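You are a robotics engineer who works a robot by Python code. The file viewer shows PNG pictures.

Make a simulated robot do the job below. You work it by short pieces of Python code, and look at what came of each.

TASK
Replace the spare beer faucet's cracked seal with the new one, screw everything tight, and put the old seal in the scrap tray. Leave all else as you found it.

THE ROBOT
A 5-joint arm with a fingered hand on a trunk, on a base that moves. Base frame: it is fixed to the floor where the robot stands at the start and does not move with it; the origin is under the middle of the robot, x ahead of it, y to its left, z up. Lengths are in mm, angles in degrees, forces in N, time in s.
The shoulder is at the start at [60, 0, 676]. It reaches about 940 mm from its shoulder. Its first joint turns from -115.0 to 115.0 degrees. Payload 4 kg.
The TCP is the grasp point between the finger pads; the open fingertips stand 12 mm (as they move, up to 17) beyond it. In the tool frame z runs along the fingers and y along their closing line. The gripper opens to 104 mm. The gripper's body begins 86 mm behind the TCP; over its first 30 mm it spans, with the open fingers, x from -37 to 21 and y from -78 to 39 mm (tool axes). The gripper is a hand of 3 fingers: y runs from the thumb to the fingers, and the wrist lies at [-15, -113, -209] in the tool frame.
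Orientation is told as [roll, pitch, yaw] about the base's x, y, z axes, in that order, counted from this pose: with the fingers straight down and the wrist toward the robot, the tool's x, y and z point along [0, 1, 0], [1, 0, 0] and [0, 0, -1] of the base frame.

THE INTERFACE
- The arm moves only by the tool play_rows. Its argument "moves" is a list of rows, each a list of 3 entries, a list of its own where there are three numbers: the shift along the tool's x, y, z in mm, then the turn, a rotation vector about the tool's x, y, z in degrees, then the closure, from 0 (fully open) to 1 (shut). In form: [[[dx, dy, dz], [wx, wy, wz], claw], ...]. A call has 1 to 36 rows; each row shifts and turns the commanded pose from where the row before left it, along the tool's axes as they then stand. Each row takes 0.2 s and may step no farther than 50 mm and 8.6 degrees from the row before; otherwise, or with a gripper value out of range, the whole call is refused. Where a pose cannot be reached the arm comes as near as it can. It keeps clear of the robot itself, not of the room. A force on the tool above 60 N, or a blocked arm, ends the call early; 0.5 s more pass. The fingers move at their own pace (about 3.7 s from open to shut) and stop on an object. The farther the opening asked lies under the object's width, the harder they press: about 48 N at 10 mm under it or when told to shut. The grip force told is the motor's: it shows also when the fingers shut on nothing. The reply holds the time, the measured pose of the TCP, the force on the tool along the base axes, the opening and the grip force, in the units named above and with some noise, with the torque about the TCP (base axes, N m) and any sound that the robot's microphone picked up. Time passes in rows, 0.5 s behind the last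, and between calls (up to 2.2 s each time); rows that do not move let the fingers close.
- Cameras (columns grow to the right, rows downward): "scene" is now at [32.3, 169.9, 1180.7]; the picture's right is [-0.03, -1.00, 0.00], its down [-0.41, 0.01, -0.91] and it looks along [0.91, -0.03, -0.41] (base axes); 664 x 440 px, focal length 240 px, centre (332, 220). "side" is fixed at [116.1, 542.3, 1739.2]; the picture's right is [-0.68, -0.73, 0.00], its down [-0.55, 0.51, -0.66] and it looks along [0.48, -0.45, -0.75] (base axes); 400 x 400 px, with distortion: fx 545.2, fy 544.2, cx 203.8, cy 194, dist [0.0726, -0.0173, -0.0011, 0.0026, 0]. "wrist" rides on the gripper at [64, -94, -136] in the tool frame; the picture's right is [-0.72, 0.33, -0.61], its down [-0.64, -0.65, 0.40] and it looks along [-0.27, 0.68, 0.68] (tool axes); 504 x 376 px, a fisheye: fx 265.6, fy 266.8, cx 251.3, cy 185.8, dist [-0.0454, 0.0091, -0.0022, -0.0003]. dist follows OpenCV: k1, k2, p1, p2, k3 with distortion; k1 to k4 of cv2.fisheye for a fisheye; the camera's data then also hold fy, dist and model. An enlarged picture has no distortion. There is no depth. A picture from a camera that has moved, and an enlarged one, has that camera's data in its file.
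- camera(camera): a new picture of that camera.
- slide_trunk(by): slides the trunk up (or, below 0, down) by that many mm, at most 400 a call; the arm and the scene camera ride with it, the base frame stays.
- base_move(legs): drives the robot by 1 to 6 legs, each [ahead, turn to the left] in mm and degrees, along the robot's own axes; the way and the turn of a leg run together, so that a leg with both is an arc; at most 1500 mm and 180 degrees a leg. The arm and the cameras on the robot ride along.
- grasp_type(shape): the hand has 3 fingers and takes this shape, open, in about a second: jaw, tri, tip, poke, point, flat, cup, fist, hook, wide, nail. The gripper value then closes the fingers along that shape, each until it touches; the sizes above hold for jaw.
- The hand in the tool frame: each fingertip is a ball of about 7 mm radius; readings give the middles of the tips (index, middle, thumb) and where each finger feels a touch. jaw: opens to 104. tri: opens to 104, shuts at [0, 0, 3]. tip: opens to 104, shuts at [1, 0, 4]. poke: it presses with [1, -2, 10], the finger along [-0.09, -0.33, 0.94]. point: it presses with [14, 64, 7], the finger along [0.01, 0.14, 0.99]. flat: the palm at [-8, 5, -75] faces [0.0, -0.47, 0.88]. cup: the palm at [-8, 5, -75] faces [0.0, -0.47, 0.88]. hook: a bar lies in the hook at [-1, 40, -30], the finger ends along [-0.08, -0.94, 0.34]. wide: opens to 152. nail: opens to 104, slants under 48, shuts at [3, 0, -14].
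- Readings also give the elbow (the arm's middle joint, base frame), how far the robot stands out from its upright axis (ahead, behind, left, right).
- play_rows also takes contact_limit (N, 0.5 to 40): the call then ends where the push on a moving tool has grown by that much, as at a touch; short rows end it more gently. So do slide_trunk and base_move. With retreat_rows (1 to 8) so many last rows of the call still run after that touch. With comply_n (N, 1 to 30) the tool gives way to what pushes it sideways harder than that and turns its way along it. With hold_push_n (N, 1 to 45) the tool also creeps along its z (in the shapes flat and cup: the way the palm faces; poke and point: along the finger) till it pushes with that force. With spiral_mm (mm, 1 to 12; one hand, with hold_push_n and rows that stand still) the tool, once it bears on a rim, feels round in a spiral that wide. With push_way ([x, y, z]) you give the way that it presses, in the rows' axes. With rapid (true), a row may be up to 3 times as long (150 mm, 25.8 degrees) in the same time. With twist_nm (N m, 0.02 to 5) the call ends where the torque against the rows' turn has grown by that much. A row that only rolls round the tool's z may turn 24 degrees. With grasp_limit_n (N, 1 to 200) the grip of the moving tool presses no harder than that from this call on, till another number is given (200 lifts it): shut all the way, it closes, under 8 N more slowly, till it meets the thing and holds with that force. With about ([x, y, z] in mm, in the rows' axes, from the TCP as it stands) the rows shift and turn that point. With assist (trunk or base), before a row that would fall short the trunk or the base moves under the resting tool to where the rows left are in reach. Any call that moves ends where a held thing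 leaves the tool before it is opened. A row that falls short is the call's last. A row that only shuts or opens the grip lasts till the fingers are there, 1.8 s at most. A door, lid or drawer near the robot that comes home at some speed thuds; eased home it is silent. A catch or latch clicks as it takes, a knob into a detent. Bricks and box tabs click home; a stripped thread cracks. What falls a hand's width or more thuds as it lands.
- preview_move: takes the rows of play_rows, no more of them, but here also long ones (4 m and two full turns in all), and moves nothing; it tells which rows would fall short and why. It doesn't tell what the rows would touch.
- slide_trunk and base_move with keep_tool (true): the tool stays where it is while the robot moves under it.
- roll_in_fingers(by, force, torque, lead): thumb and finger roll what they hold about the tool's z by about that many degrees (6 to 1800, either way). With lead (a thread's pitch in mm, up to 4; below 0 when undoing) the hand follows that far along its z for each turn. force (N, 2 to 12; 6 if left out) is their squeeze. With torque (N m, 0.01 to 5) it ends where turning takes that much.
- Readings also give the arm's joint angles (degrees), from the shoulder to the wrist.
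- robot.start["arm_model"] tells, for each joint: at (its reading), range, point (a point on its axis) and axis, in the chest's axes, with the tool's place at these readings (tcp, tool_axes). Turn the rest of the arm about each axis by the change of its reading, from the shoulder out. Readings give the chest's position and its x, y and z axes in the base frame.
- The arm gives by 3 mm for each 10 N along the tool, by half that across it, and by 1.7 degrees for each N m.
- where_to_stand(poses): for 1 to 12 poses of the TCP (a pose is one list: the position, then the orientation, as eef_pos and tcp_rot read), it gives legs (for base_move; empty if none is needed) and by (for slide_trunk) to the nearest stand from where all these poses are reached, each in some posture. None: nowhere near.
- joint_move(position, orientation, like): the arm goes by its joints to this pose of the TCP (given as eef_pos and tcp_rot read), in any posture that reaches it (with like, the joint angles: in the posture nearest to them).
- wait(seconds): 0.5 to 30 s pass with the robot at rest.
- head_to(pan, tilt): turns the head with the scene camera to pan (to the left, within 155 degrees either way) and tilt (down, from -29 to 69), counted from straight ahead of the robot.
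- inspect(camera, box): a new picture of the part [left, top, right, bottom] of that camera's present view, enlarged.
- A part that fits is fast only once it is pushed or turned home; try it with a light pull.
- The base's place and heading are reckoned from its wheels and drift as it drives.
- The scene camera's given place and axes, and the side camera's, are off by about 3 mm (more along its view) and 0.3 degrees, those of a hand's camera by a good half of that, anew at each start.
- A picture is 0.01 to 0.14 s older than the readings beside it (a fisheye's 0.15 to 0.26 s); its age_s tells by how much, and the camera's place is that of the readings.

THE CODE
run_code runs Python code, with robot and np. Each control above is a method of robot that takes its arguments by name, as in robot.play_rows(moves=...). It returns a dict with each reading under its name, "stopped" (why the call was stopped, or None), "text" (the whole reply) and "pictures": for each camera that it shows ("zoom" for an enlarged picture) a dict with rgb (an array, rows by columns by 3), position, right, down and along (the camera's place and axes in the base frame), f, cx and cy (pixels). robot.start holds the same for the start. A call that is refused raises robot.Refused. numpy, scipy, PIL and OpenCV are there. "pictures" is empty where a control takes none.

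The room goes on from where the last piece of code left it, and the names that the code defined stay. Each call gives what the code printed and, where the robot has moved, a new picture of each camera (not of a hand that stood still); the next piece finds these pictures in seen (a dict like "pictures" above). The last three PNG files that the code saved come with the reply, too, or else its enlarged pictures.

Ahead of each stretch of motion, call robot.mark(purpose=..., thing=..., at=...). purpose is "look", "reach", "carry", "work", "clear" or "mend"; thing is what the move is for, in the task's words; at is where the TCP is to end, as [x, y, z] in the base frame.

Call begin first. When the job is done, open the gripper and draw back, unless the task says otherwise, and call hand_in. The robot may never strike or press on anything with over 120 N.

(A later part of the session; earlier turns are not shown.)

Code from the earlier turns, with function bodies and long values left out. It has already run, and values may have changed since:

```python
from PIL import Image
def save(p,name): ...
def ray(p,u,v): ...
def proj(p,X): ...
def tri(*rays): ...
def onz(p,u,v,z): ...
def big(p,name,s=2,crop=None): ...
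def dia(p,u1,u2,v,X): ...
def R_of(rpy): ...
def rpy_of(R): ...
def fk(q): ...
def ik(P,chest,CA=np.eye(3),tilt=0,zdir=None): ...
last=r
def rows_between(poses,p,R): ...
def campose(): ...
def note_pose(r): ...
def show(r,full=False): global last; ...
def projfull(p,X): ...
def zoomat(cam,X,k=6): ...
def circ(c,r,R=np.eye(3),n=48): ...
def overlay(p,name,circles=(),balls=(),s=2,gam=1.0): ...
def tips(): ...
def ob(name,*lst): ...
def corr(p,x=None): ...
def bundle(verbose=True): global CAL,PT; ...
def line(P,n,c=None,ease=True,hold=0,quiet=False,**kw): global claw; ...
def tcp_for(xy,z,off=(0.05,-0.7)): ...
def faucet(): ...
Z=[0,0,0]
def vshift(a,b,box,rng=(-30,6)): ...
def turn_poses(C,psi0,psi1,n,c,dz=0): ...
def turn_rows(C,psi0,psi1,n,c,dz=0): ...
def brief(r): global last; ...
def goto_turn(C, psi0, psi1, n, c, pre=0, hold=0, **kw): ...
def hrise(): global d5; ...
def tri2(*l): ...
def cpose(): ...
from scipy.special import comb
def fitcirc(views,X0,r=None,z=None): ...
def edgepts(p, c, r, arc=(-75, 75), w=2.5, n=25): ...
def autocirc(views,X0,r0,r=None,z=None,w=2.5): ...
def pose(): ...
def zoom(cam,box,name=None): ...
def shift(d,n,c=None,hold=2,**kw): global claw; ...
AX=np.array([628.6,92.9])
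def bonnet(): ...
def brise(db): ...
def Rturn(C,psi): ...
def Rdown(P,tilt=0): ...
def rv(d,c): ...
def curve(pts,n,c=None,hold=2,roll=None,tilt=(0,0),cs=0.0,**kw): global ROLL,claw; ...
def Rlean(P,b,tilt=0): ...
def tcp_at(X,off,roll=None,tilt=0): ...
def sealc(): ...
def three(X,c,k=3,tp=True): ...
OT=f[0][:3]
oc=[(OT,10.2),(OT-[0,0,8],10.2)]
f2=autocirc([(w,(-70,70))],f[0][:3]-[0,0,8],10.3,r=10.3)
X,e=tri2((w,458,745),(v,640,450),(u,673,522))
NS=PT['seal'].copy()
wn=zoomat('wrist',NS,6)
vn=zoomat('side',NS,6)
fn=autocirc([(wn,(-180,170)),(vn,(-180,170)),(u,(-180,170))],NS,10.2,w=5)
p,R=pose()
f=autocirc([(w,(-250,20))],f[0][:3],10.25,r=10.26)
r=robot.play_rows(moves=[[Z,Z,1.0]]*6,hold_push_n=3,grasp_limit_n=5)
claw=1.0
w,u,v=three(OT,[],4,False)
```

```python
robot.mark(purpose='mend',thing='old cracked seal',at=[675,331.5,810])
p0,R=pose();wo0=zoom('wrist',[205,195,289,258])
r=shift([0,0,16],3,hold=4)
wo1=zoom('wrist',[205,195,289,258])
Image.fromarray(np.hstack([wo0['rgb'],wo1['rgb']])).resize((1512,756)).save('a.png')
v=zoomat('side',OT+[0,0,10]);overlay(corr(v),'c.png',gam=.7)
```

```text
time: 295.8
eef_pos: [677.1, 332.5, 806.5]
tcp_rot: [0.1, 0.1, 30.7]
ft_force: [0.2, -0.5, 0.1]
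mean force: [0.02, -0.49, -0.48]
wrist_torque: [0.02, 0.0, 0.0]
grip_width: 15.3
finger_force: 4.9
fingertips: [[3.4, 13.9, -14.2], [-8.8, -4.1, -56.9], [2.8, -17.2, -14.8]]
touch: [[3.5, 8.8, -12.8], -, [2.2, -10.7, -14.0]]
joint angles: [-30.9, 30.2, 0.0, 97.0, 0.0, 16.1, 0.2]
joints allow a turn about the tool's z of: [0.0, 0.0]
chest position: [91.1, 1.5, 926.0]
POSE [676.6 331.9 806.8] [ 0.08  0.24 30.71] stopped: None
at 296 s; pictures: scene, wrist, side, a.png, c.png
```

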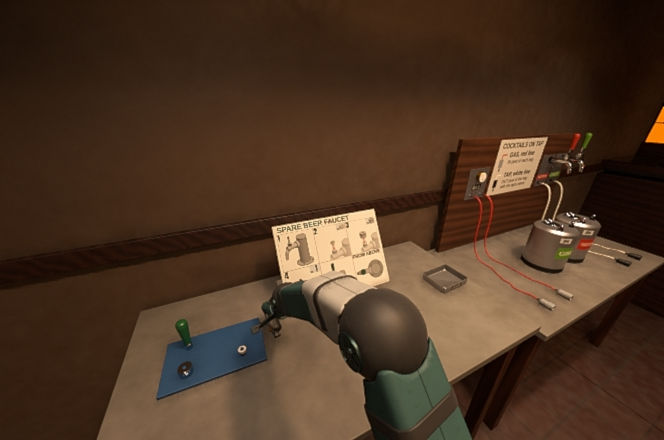

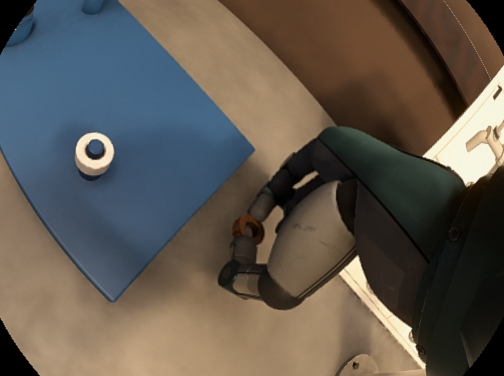

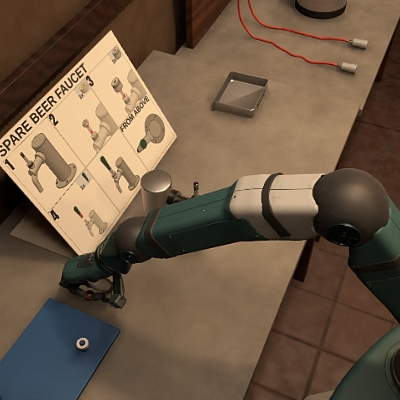

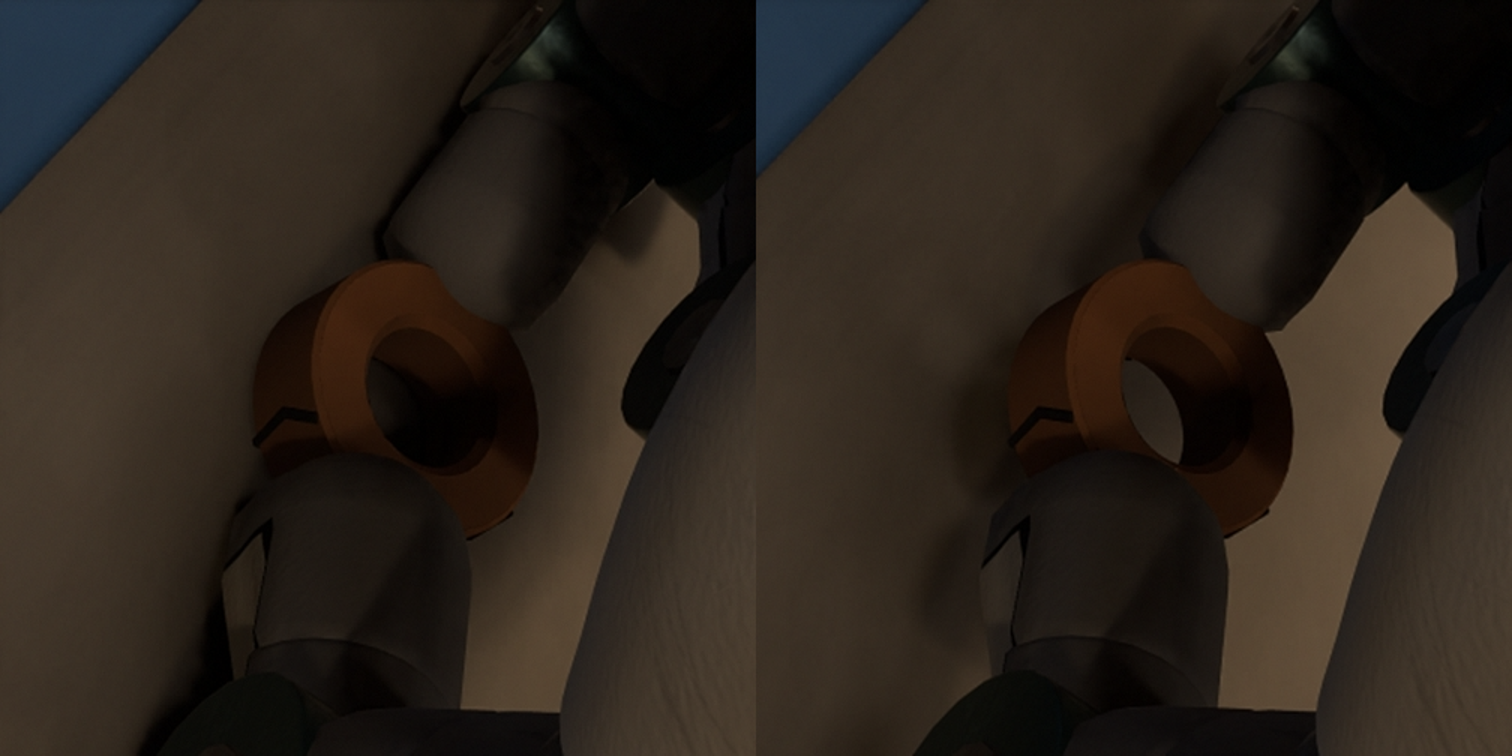

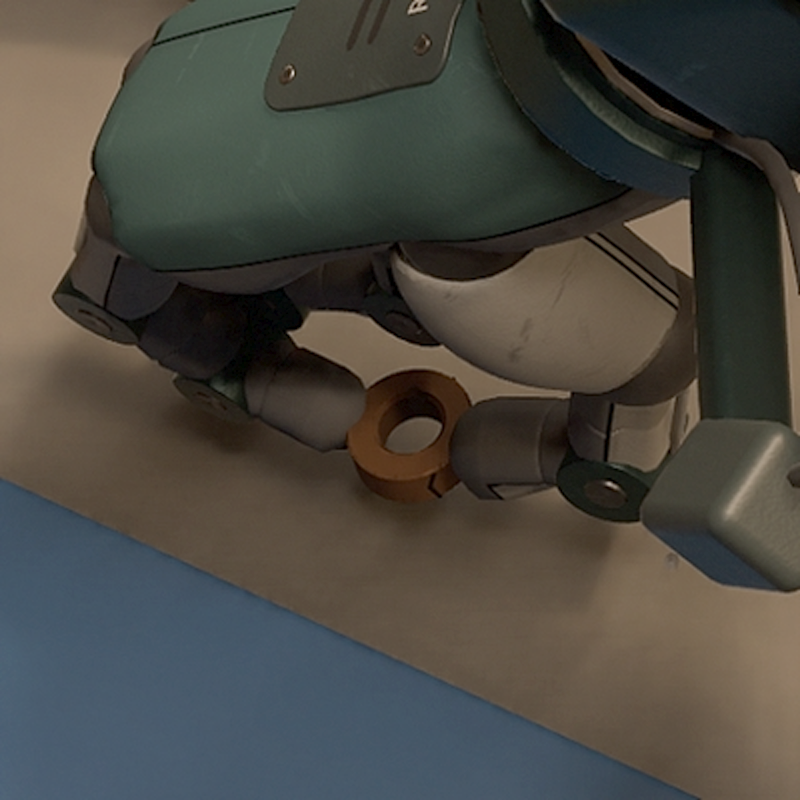

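```python
TR=np.mean([PT['tr%d'%i] for i in range(4)],0)
HS=[([0,0,3],12),([0,35,-5],12),([0,48,-35],14),([-15,30,-45],16),([0,-45,-17],12),([0,-35,-55],22),([-5,20,-80],28),([-8,-30,-105],38),([-15,-71,-153],45),([64,-94,-136],22),([-15,-113,-209],55)]
def clear(pts,roll=(0,0),tilt=(0,0),extra=()):
    P=np.array([pose()[0]]+[np.array(a,float) for a in pts]);m=len(P)-1;t=np.linspace(0,1,60)
    B=sum(comb(m,k)*(t**k*(1-t)**(m-k))[:,None]*P[k] for k in range(m+1));out={}
    L=np.r_[0,np.cumsum(np.linalg.norm(np.diff(B,axis=0),axis=1))];L/=L[-1]
    def cyl(X,c,r,top): return np.hypot(max(np.linalg.norm(X[:2]-c)-r,0),max(X[2]-top,0))
    for X,s in zip(B,L):
        R=Rlean(X,roll[0]+(roll[1]-roll[0])*s,tilt[0]+(tilt[1]-tilt[0])*s)
        for h,r in HS+list(extra):
            Y=X+R@np.array(h,float);n=Y[:2]@[.917,.4]
            d={'tower':cyl(Y,np.array([707,126]),30,966),'lever':cyl(Y,AX,5,996),'spout':cyl(Y,np.array([605,82]),20,936),'handle':cyl(Y,np.array([619,560]),15,910),'card':(803+(Y[2]-800)*.505-n)*.89 if -460<Y[:2]@[-.4,.917]<-10 else 999}
            for k in d: out[k]=min(out.get(k,999),round(d[k]-r))
    return out
G=tcp_at([TR[0]-2,TR[1]+1,865],np.array([3,0,-10]),0,11)
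pts=[[668,330,1060],[630,270,1160],[690,-100,1100],[G[0]-5,G[1]+2,1000],G]
c=clear(pts,tilt=(0,11));print(c,G)
assert min(c.values())>15
robot.mark(purpose='carry',thing='old cracked seal',at=G.tolist())
r=curve(pts,33,tilt=(0,11))
w,u,v=three(TR,[(PT['tr%d'%i],2) for i in range(4)],2,False)
```

```text
{'tower': 96, 'lever': 88, 'spout': 124, 'handle': 192, 'card': 134} [ 905.64092656 -322.94440314  855.18372817]
time: 302.9
eef_pos: [904.0, -322.6, 854.0]
tcp_rot: [0.0, -11.0, -24.2]
ft_force: [0.5, -0.5, -0.3]
mean force: [0.53, -0.07, -0.13]
wrist_torque: [0.03, 0.02, -0.03]
grip_width: 15.3
finger_force: 5.1
fingertips: [[3.4, 13.9, -14.2], [-9.0, -3.0, -57.0], [2.6, -16.7, -15.2]]
touch: [[2.2, 8.7, -13.0], -, [0.7, -10.9, -14.2]]
joint angles: [24.3, 60.0, 0.0, 40.1, 0.0, 31.9, -0.1]
joints allow a turn about the tool's z of: [0.0, 0.0]
chest position: [91.2, 1.4, 926.0]
POSE [ 903.9 -322.6  855.1] [ -0.15 -10.92 -24.23] stopped: None
at 303 s; pictures: scene, wrist, side, a.png, b.png, c.png
```

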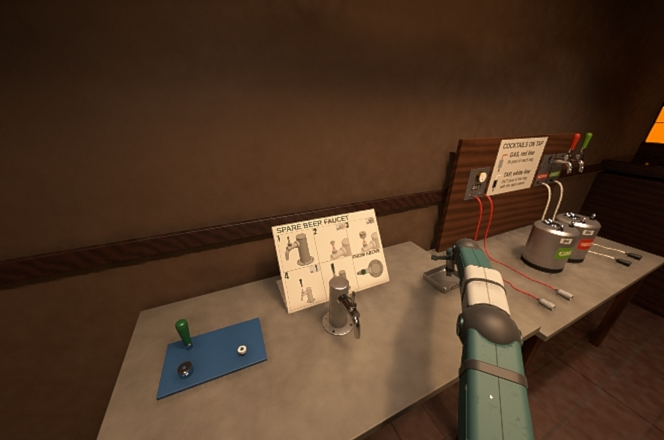

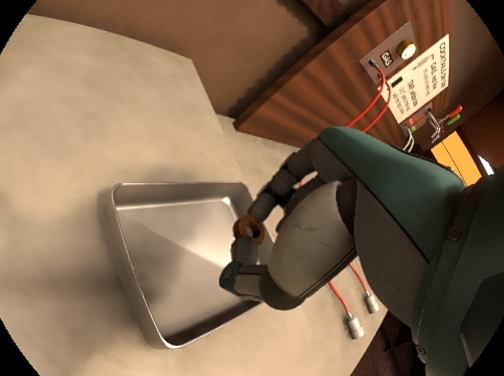

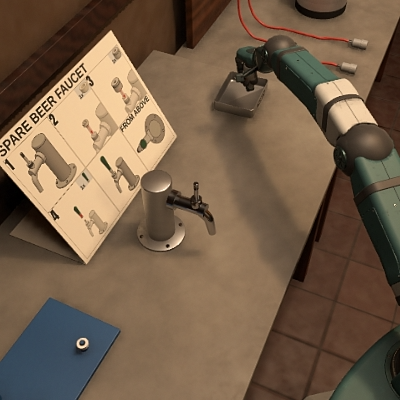

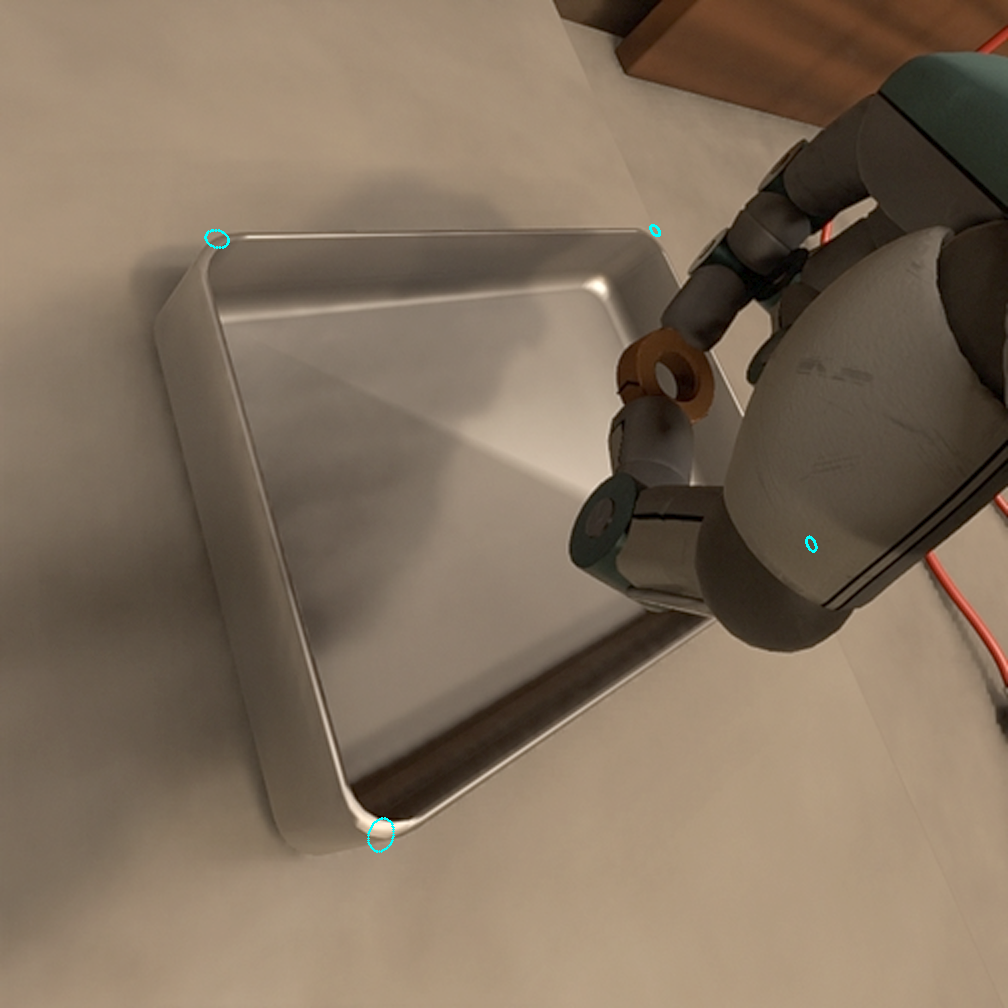

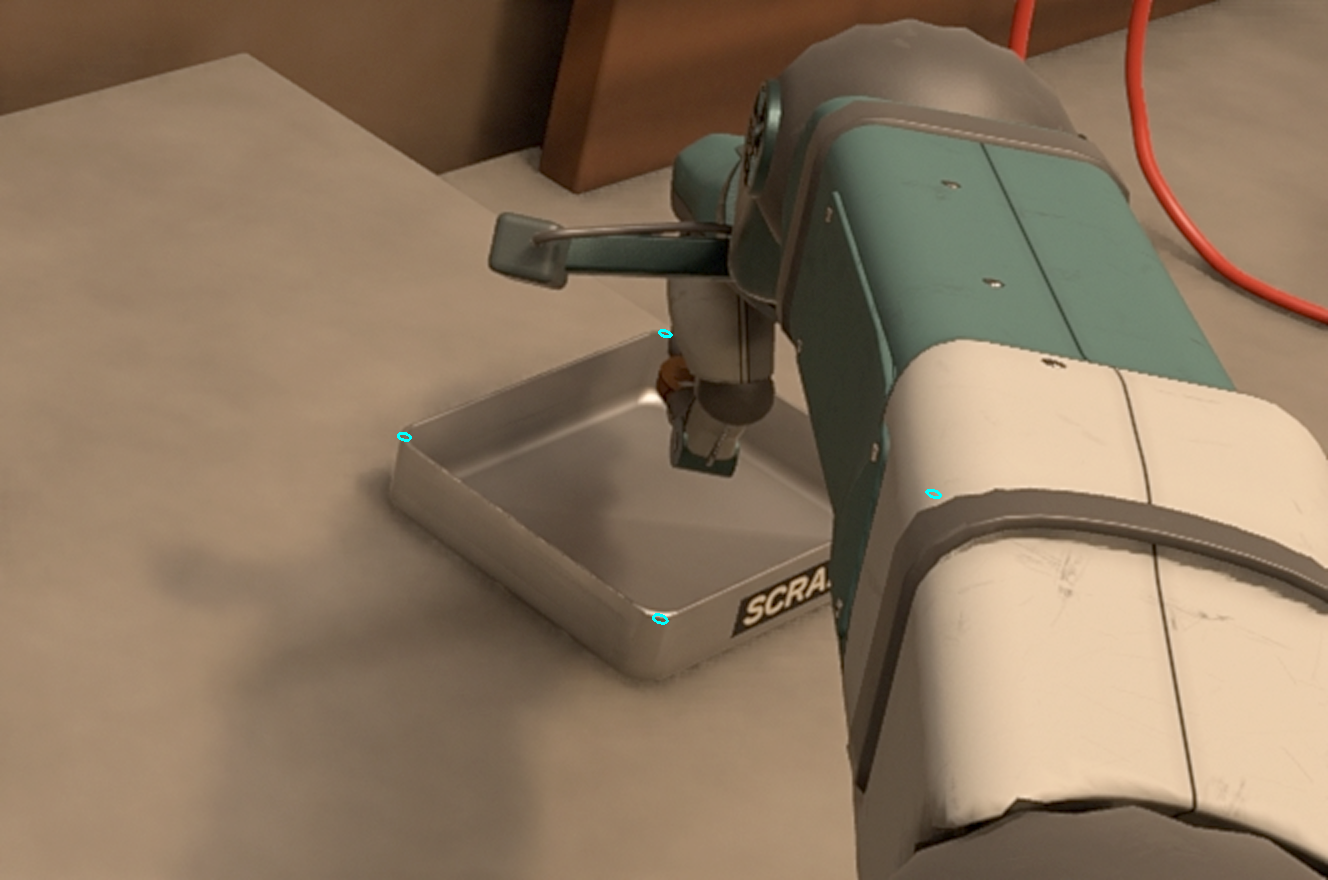

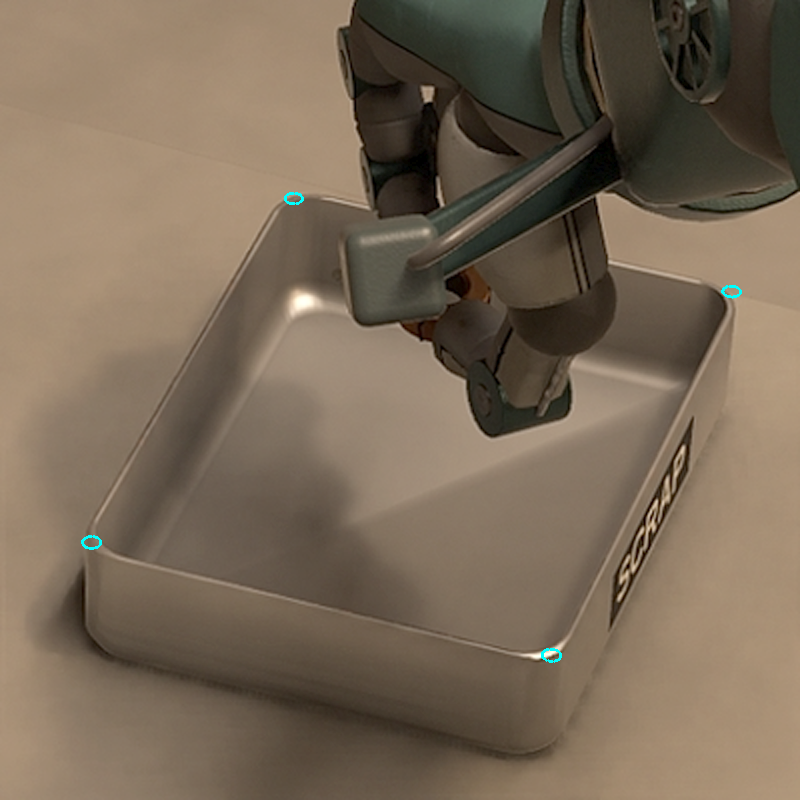

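```python
robot.mark(purpose='carry',thing='old cracked seal',at=[905,-323,806])
r=shift([1,0,-48],8,hold=0,contact_limit=3)
robot.mark(purpose='clear',thing='old cracked seal',at=[900,-320,900])
R=pose()[1]
r=robot.play_rows(moves=[[Z,Z,0.70]]*2+[rv([0,0,d],0.70) for d in (8,18,25)]+[rv([-5,3,25],0.70),rv([-5,3,12],0.70)]);claw=.7;show(r)
w=zoomat('wrist',TR-[0,0,25],2);big(w,'a.png')
```

```text
time: 305.2
eef_pos: [906.3, -324.5, 807.1]
tcp_rot: [0.0, -11.0, -24.2]
ft_force: [-0.2, 0.8, -0.5]
wrist_torque: [-0.01, 0.01, -0.01]
grip_width: 15.3
finger_force: 5.1
fingertips: [[3.4, 13.9, -14.2], [-9.0, -3.0, -57.0], [2.6, -16.7, -15.2]]
touch: [[1.7, 9.0, -13.8], -, [0.6, -11.5, -14.1]]
joint angles: [24.3, 62.5, 0.0, 43.0, 0.0, 26.5, -0.1]
joints allow a turn about the tool's z of: [0.0, 0.0]
chest position: [91.2, 1.3, 926.0]
POSE [ 905.9 -324.8  807.1] [ -0.1  -11.05 -24.19] stopped: None
time: 307.7
eef_pos: [896.3, -317.6, 896.1]
tcp_rot: [0.0, -11.1, -24.2]
ft_force: [0.9, 0.6, 0.0]
wrist_torque: [-0.01, -0.02, -0.02]
grip_width: 31.6
finger_force: 0.0
fingertips: [[2.6, 23.3, -14.6], [-9.1, -3.6, -47.6], [1.2, -25.0, -14.9]]
joint angles: [24.2, 55.5, 0.0, 42.0, 0.0, 34.4, 0.1]
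joints allow a turn about the tool's z of: [0.0, 0.0]
chest position: [91.3, 1.3, 926.0]
POSE [ 895.1 -317.7  895.6] [ -0.08 -11.08 -24.15] stopped: None
at 308 s; pictures: scene, wrist, side, a.png
```

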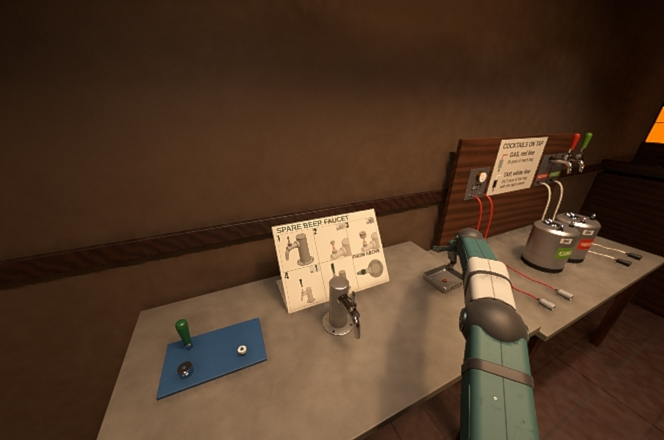

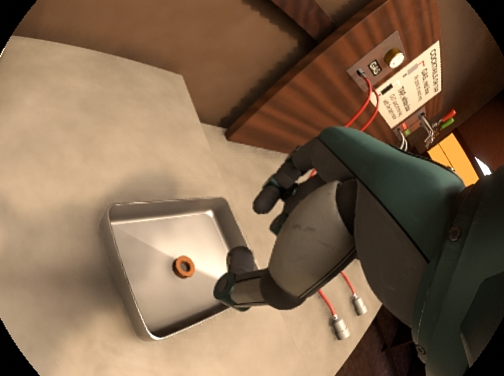

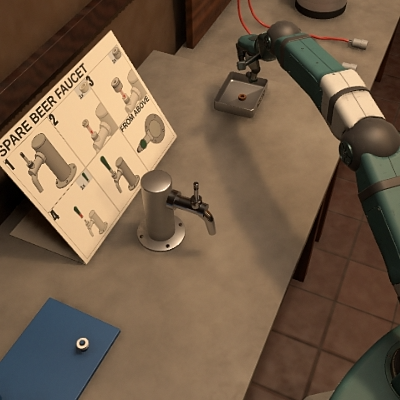

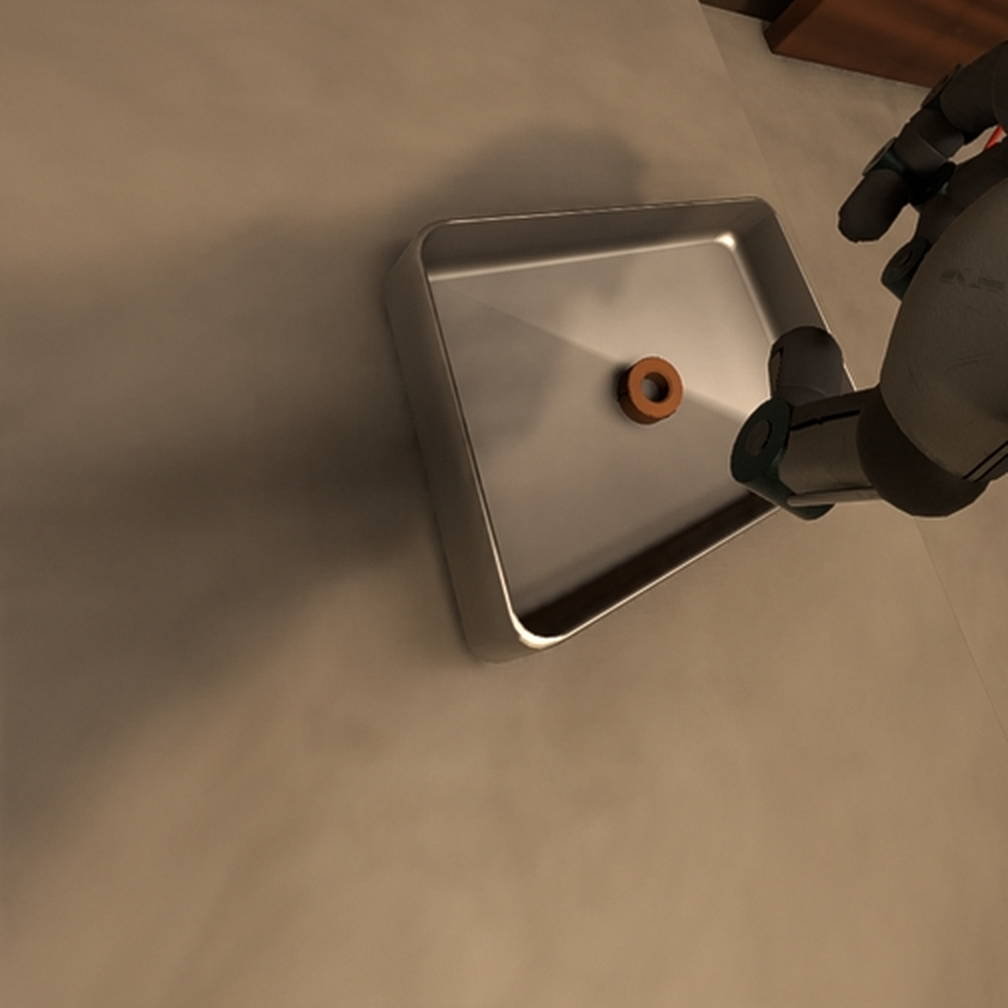

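```python
NS=np.array([596.2,400.5,828.2])
G=tcp_at(NS+[0,0,16],np.array([-1,0,3.3]),0)
pts=[[820,-250,1080],[620,0,1120],[G[0],G[1]-60,1100],[G[0],G[1],980],G]
c=clear(pts,tilt=(11,0));print(c,G)
assert min(c.values())>15
robot.mark(purpose='reach',thing='new seal',at=G.tolist())
r=robot.grasp_type(shape='tri');claw=0;brief(r)
r=curve(pts,34,tilt=(11,0),c=0.70)
nc=[(NS,10.3),(NS-[0,0,8],10.3)]
def tips():
    p,R=pose();F=last['fingertips'];return [(p+R@np.array(f),7) for f in F if f[2]>-30]
w,u,v=three(NS+[0,0,8],nc,3)
```

```text
{'tower': 93, 'lever': 66, 'spout': 127, 'handle': 99, 'card': 190} [595.55019676 401.26010246 847.5       ]
t 308.6 pinch [ 895.3 -317.4  892.6] rpy [ -0.1 -11.1 -24.1] F [0.5, 0.0, 0.3] T [-0.01, 0.01, -0.04] w 95.1 0.0 None None 
time: 316.2
eef_pos: [598.4, 402.5, 847.5]
tcp_rot: [-0.1, -0.4, 40.5]
ft_force: [0.0, -0.6, 0.4]
mean force: [-0.21, -0.31, 0.06]
wrist_torque: [0.0, -0.01, 0.0]
grip_width: 31.8
finger_force: 0.1
fingertips: [[7.4, 23.0, 3.9], [-9.3, 22.0, 3.7], [-0.2, -23.6, 3.3]]
joint angles: [-40.5, 23.7, 0.0, 100.0, 0.0, 18.9, 0.1]
joints allow a turn about the tool's z of: [0.0, 0.0]
chest position: [91.1, 1.5, 926.0]
POSE [598.  402.5 847.9] [ 0.07 -0.47 40.58] stopped: None
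at 316 s; pictures: scene, wrist, side, a.png, b.png, c.png
```

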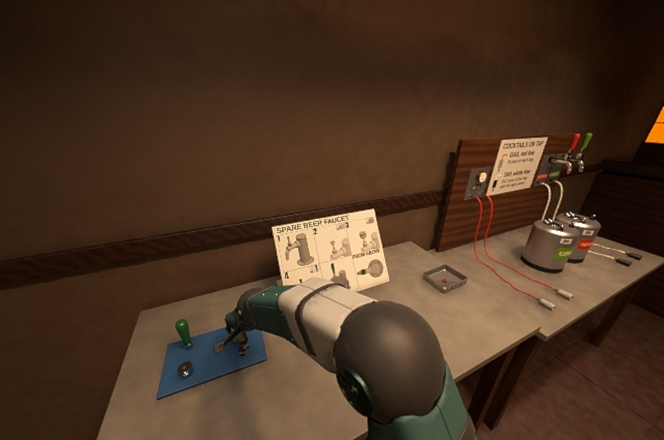

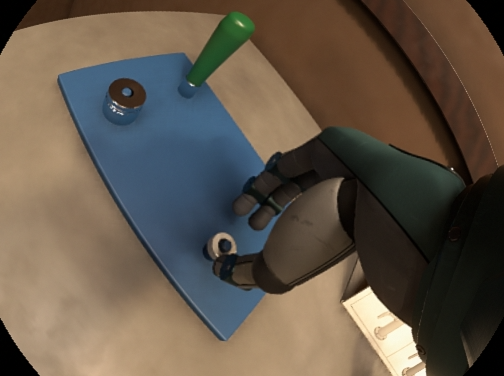

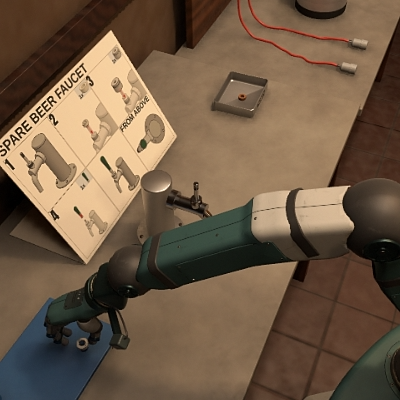

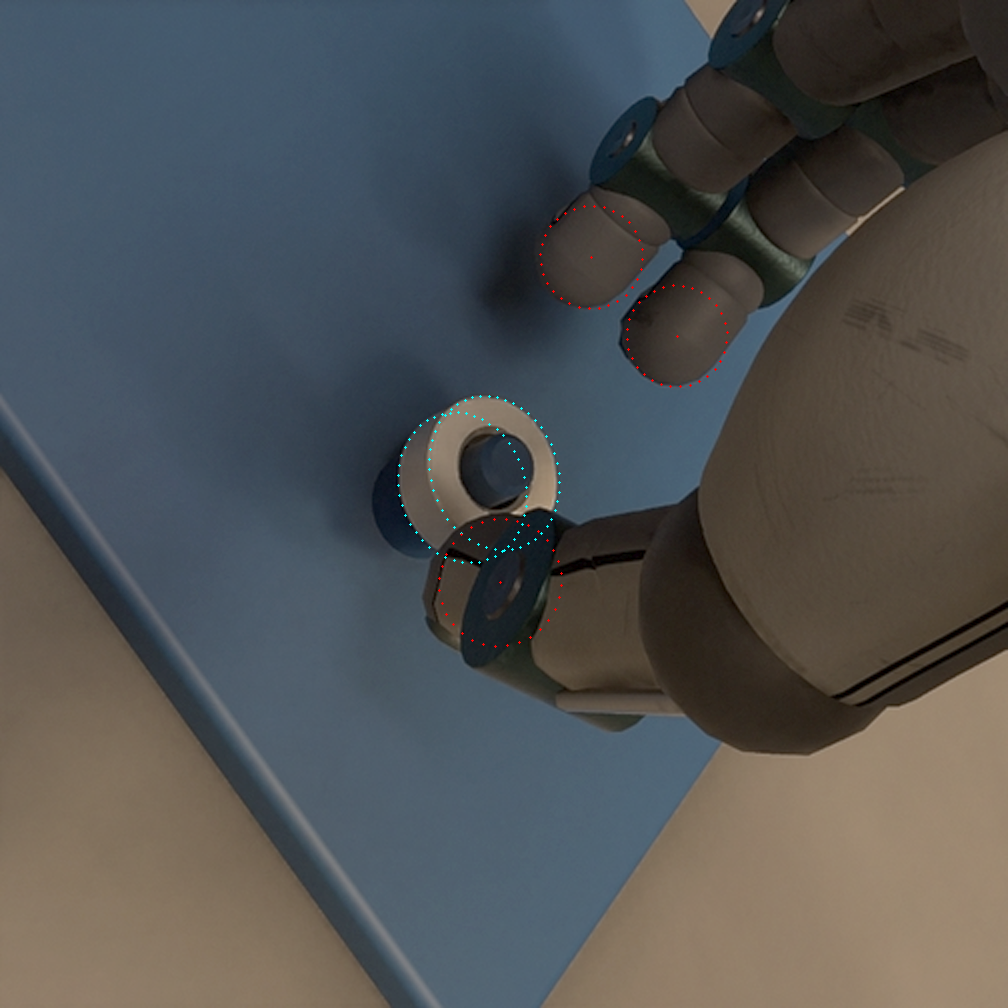

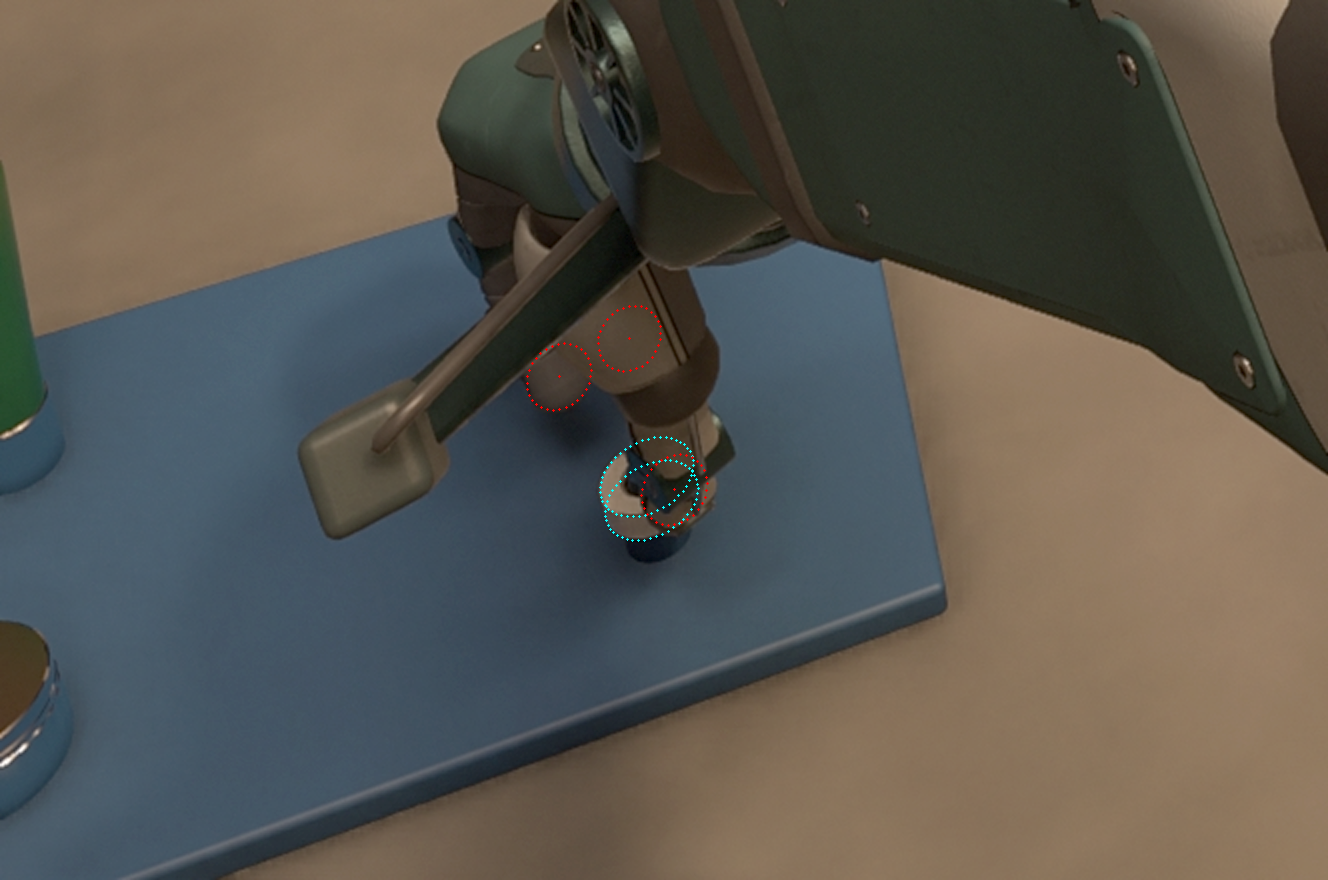

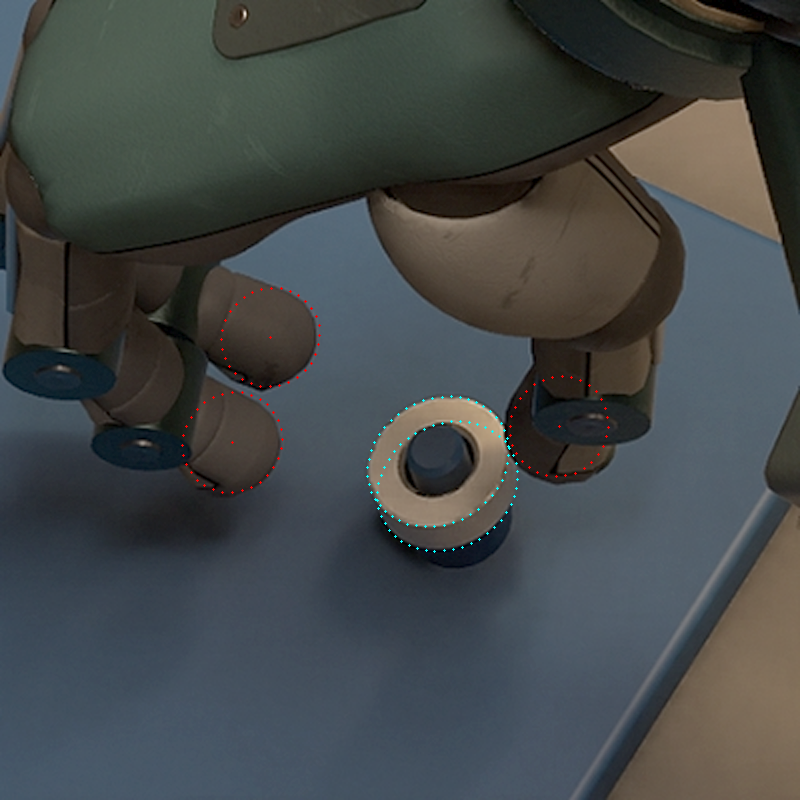

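```python
GC=np.array([-0.8,0.6,3.8])
G=tcp_at(NS-[0,0,4],GC,0)
robot.mark(purpose='reach',thing='new seal',at=G.tolist())
p,R=pose()
r=shift(G-p,5,contact_limit=4)
w,u,v=three(NS,nc,4)
p,R=pose()
f=autocirc([(w,(-250,20)),(v,(-180,170))],NS,10.3,w=5);print(f,R.T@(f[0][:3]-[0,0,4]-p))
```

```text
time: 317.8
eef_pos: [595.2, 400.2, 827.8]
tcp_rot: [-0.1, -0.4, 40.5]
ft_force: [0.3, -0.4, 0.5]
mean force: [-0.33, -0.27, -0.32]
wrist_torque: [-0.01, 0.04, 0.0]
grip_width: 31.8
finger_force: 0.1
fingertips: [[7.4, 23.0, 3.9], [-9.3, 22.0, 3.7], [-0.2, -23.6, 3.3]]
joint angles: [-40.5, 24.8, 0.0, 101.8, 0.0, 15.9, 0.1]
joints allow a turn about the tool's z of: [0.0, 0.0]
chest position: [91.1, 1.5, 926.0]
POSE [595.2 400.7 828.2] [ 0.07 -0.39 40.52] stopped: None
(array([596.63, 400.6 , 826.7 ,  10.33]), 0.363, [24, 25]) [-1.04425312  0.99894644  5.51560209]
at 318 s; pictures: scene, wrist, side, a.png, b.png, c.png
```

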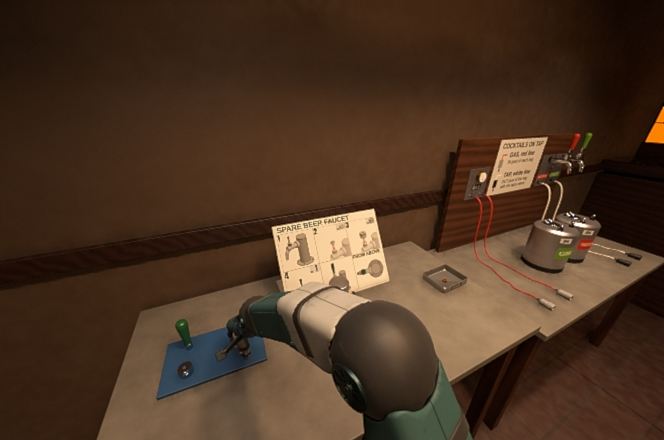

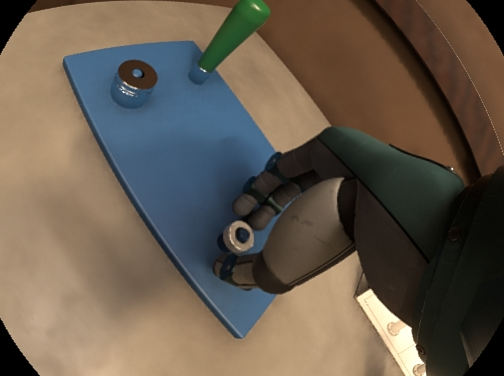

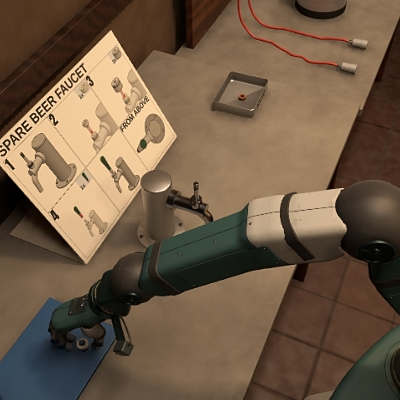

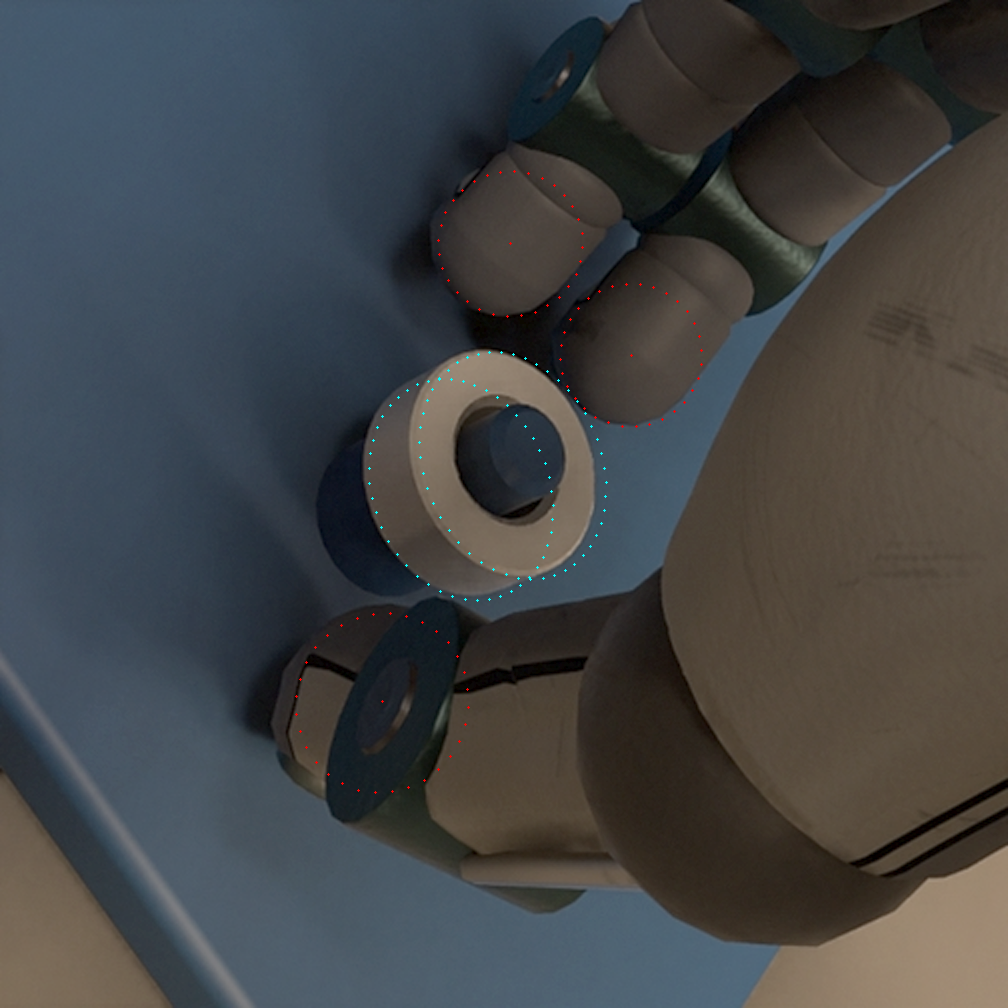

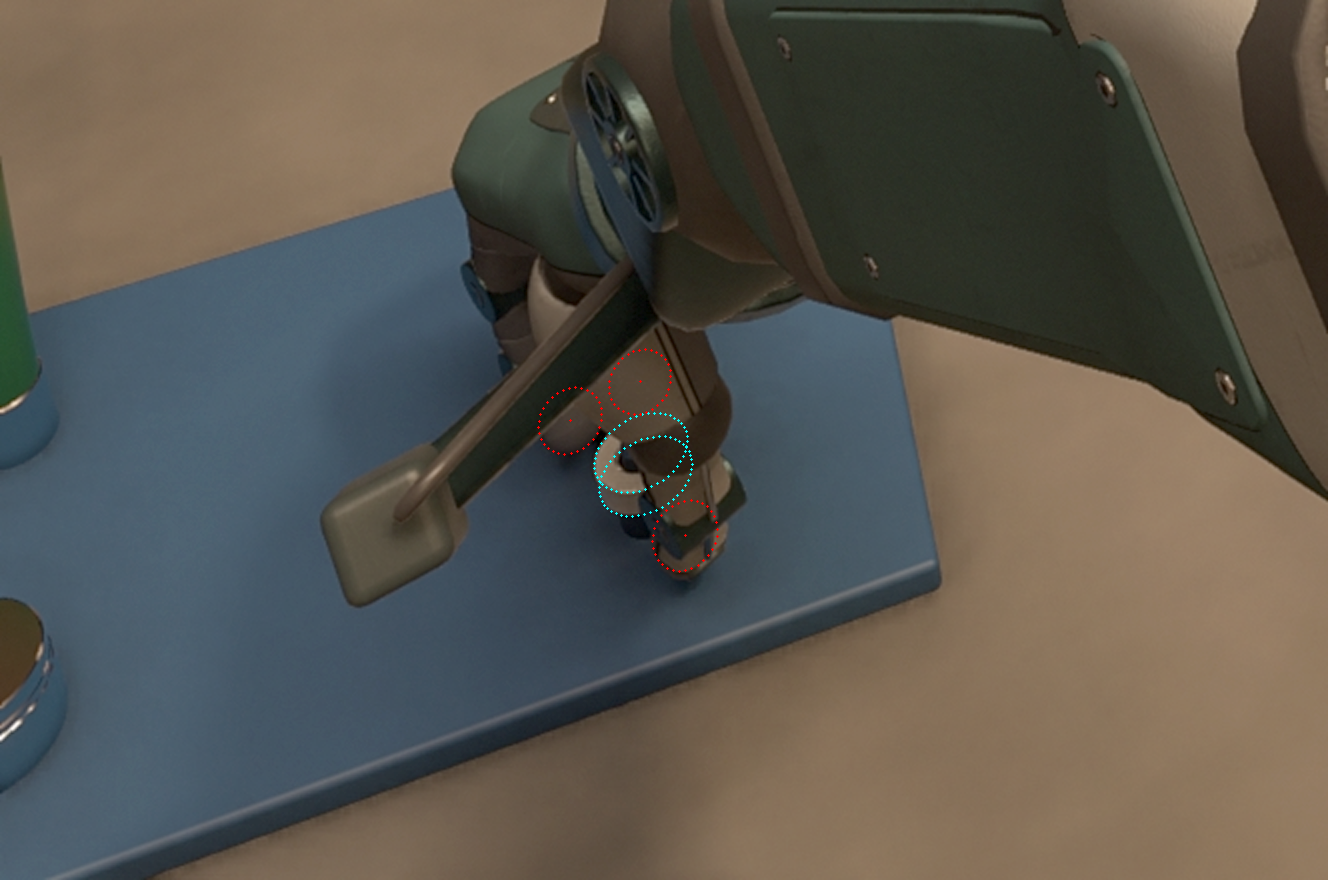

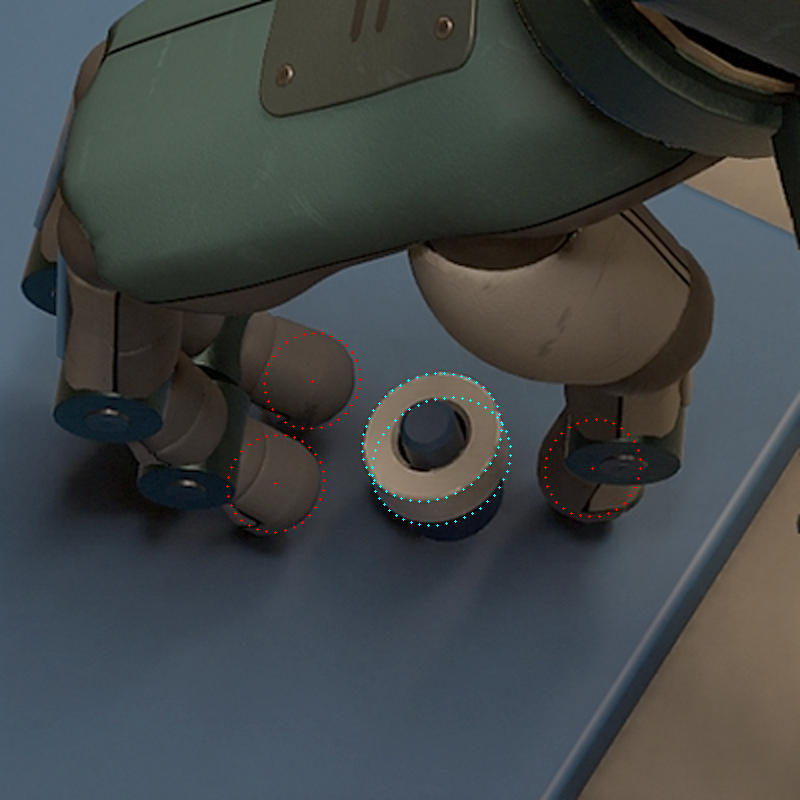

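```python
robot.mark(purpose='reach',thing='new seal',at=[595.2,400.7,827.3])
r=shift([0,0,-1.0],1,c=1.0,hold=6,grasp_limit_n=5)
wn0=zoom('wrist',[198,205,282,268]);big(wn0,'a.png')
v=zoomat('side',NS);overlay(corr(v),'c.png',nc,gam=.7)
```

```text
time: 320.1
eef_pos: [596.0, 399.4, 828.0]
tcp_rot: [0.0, -0.4, 40.3]
ft_force: [-1.6, 0.1, -0.4]
mean force: [-0.32, -0.55, -0.09]
wrist_torque: [0.01, -0.02, -0.02]
grip_width: 12.9
finger_force: 4.8
fingertips: [[7.9, 15.1, 3.4], [-8.1, 13.9, 4.3], [-0.1, -14.3, 2.7]]
touch: [[6.2, 10.0, 3.9], [-6.4, 8.6, 4.0], [0.1, -8.3, 3.5]]
joint angles: [-40.4, 24.8, 0.0, 102.0, 0.0, 15.7, 0.0]
joints allow a turn about the tool's z of: [0.0, 0.0]
chest position: [91.1, 1.5, 926.0]
POSE [595.5 399.3 828.2] [-2.000e-02 -4.500e-01  4.049e+01] stopped: None
at 320 s; pictures: scene, wrist, side, a.png, c.png
```

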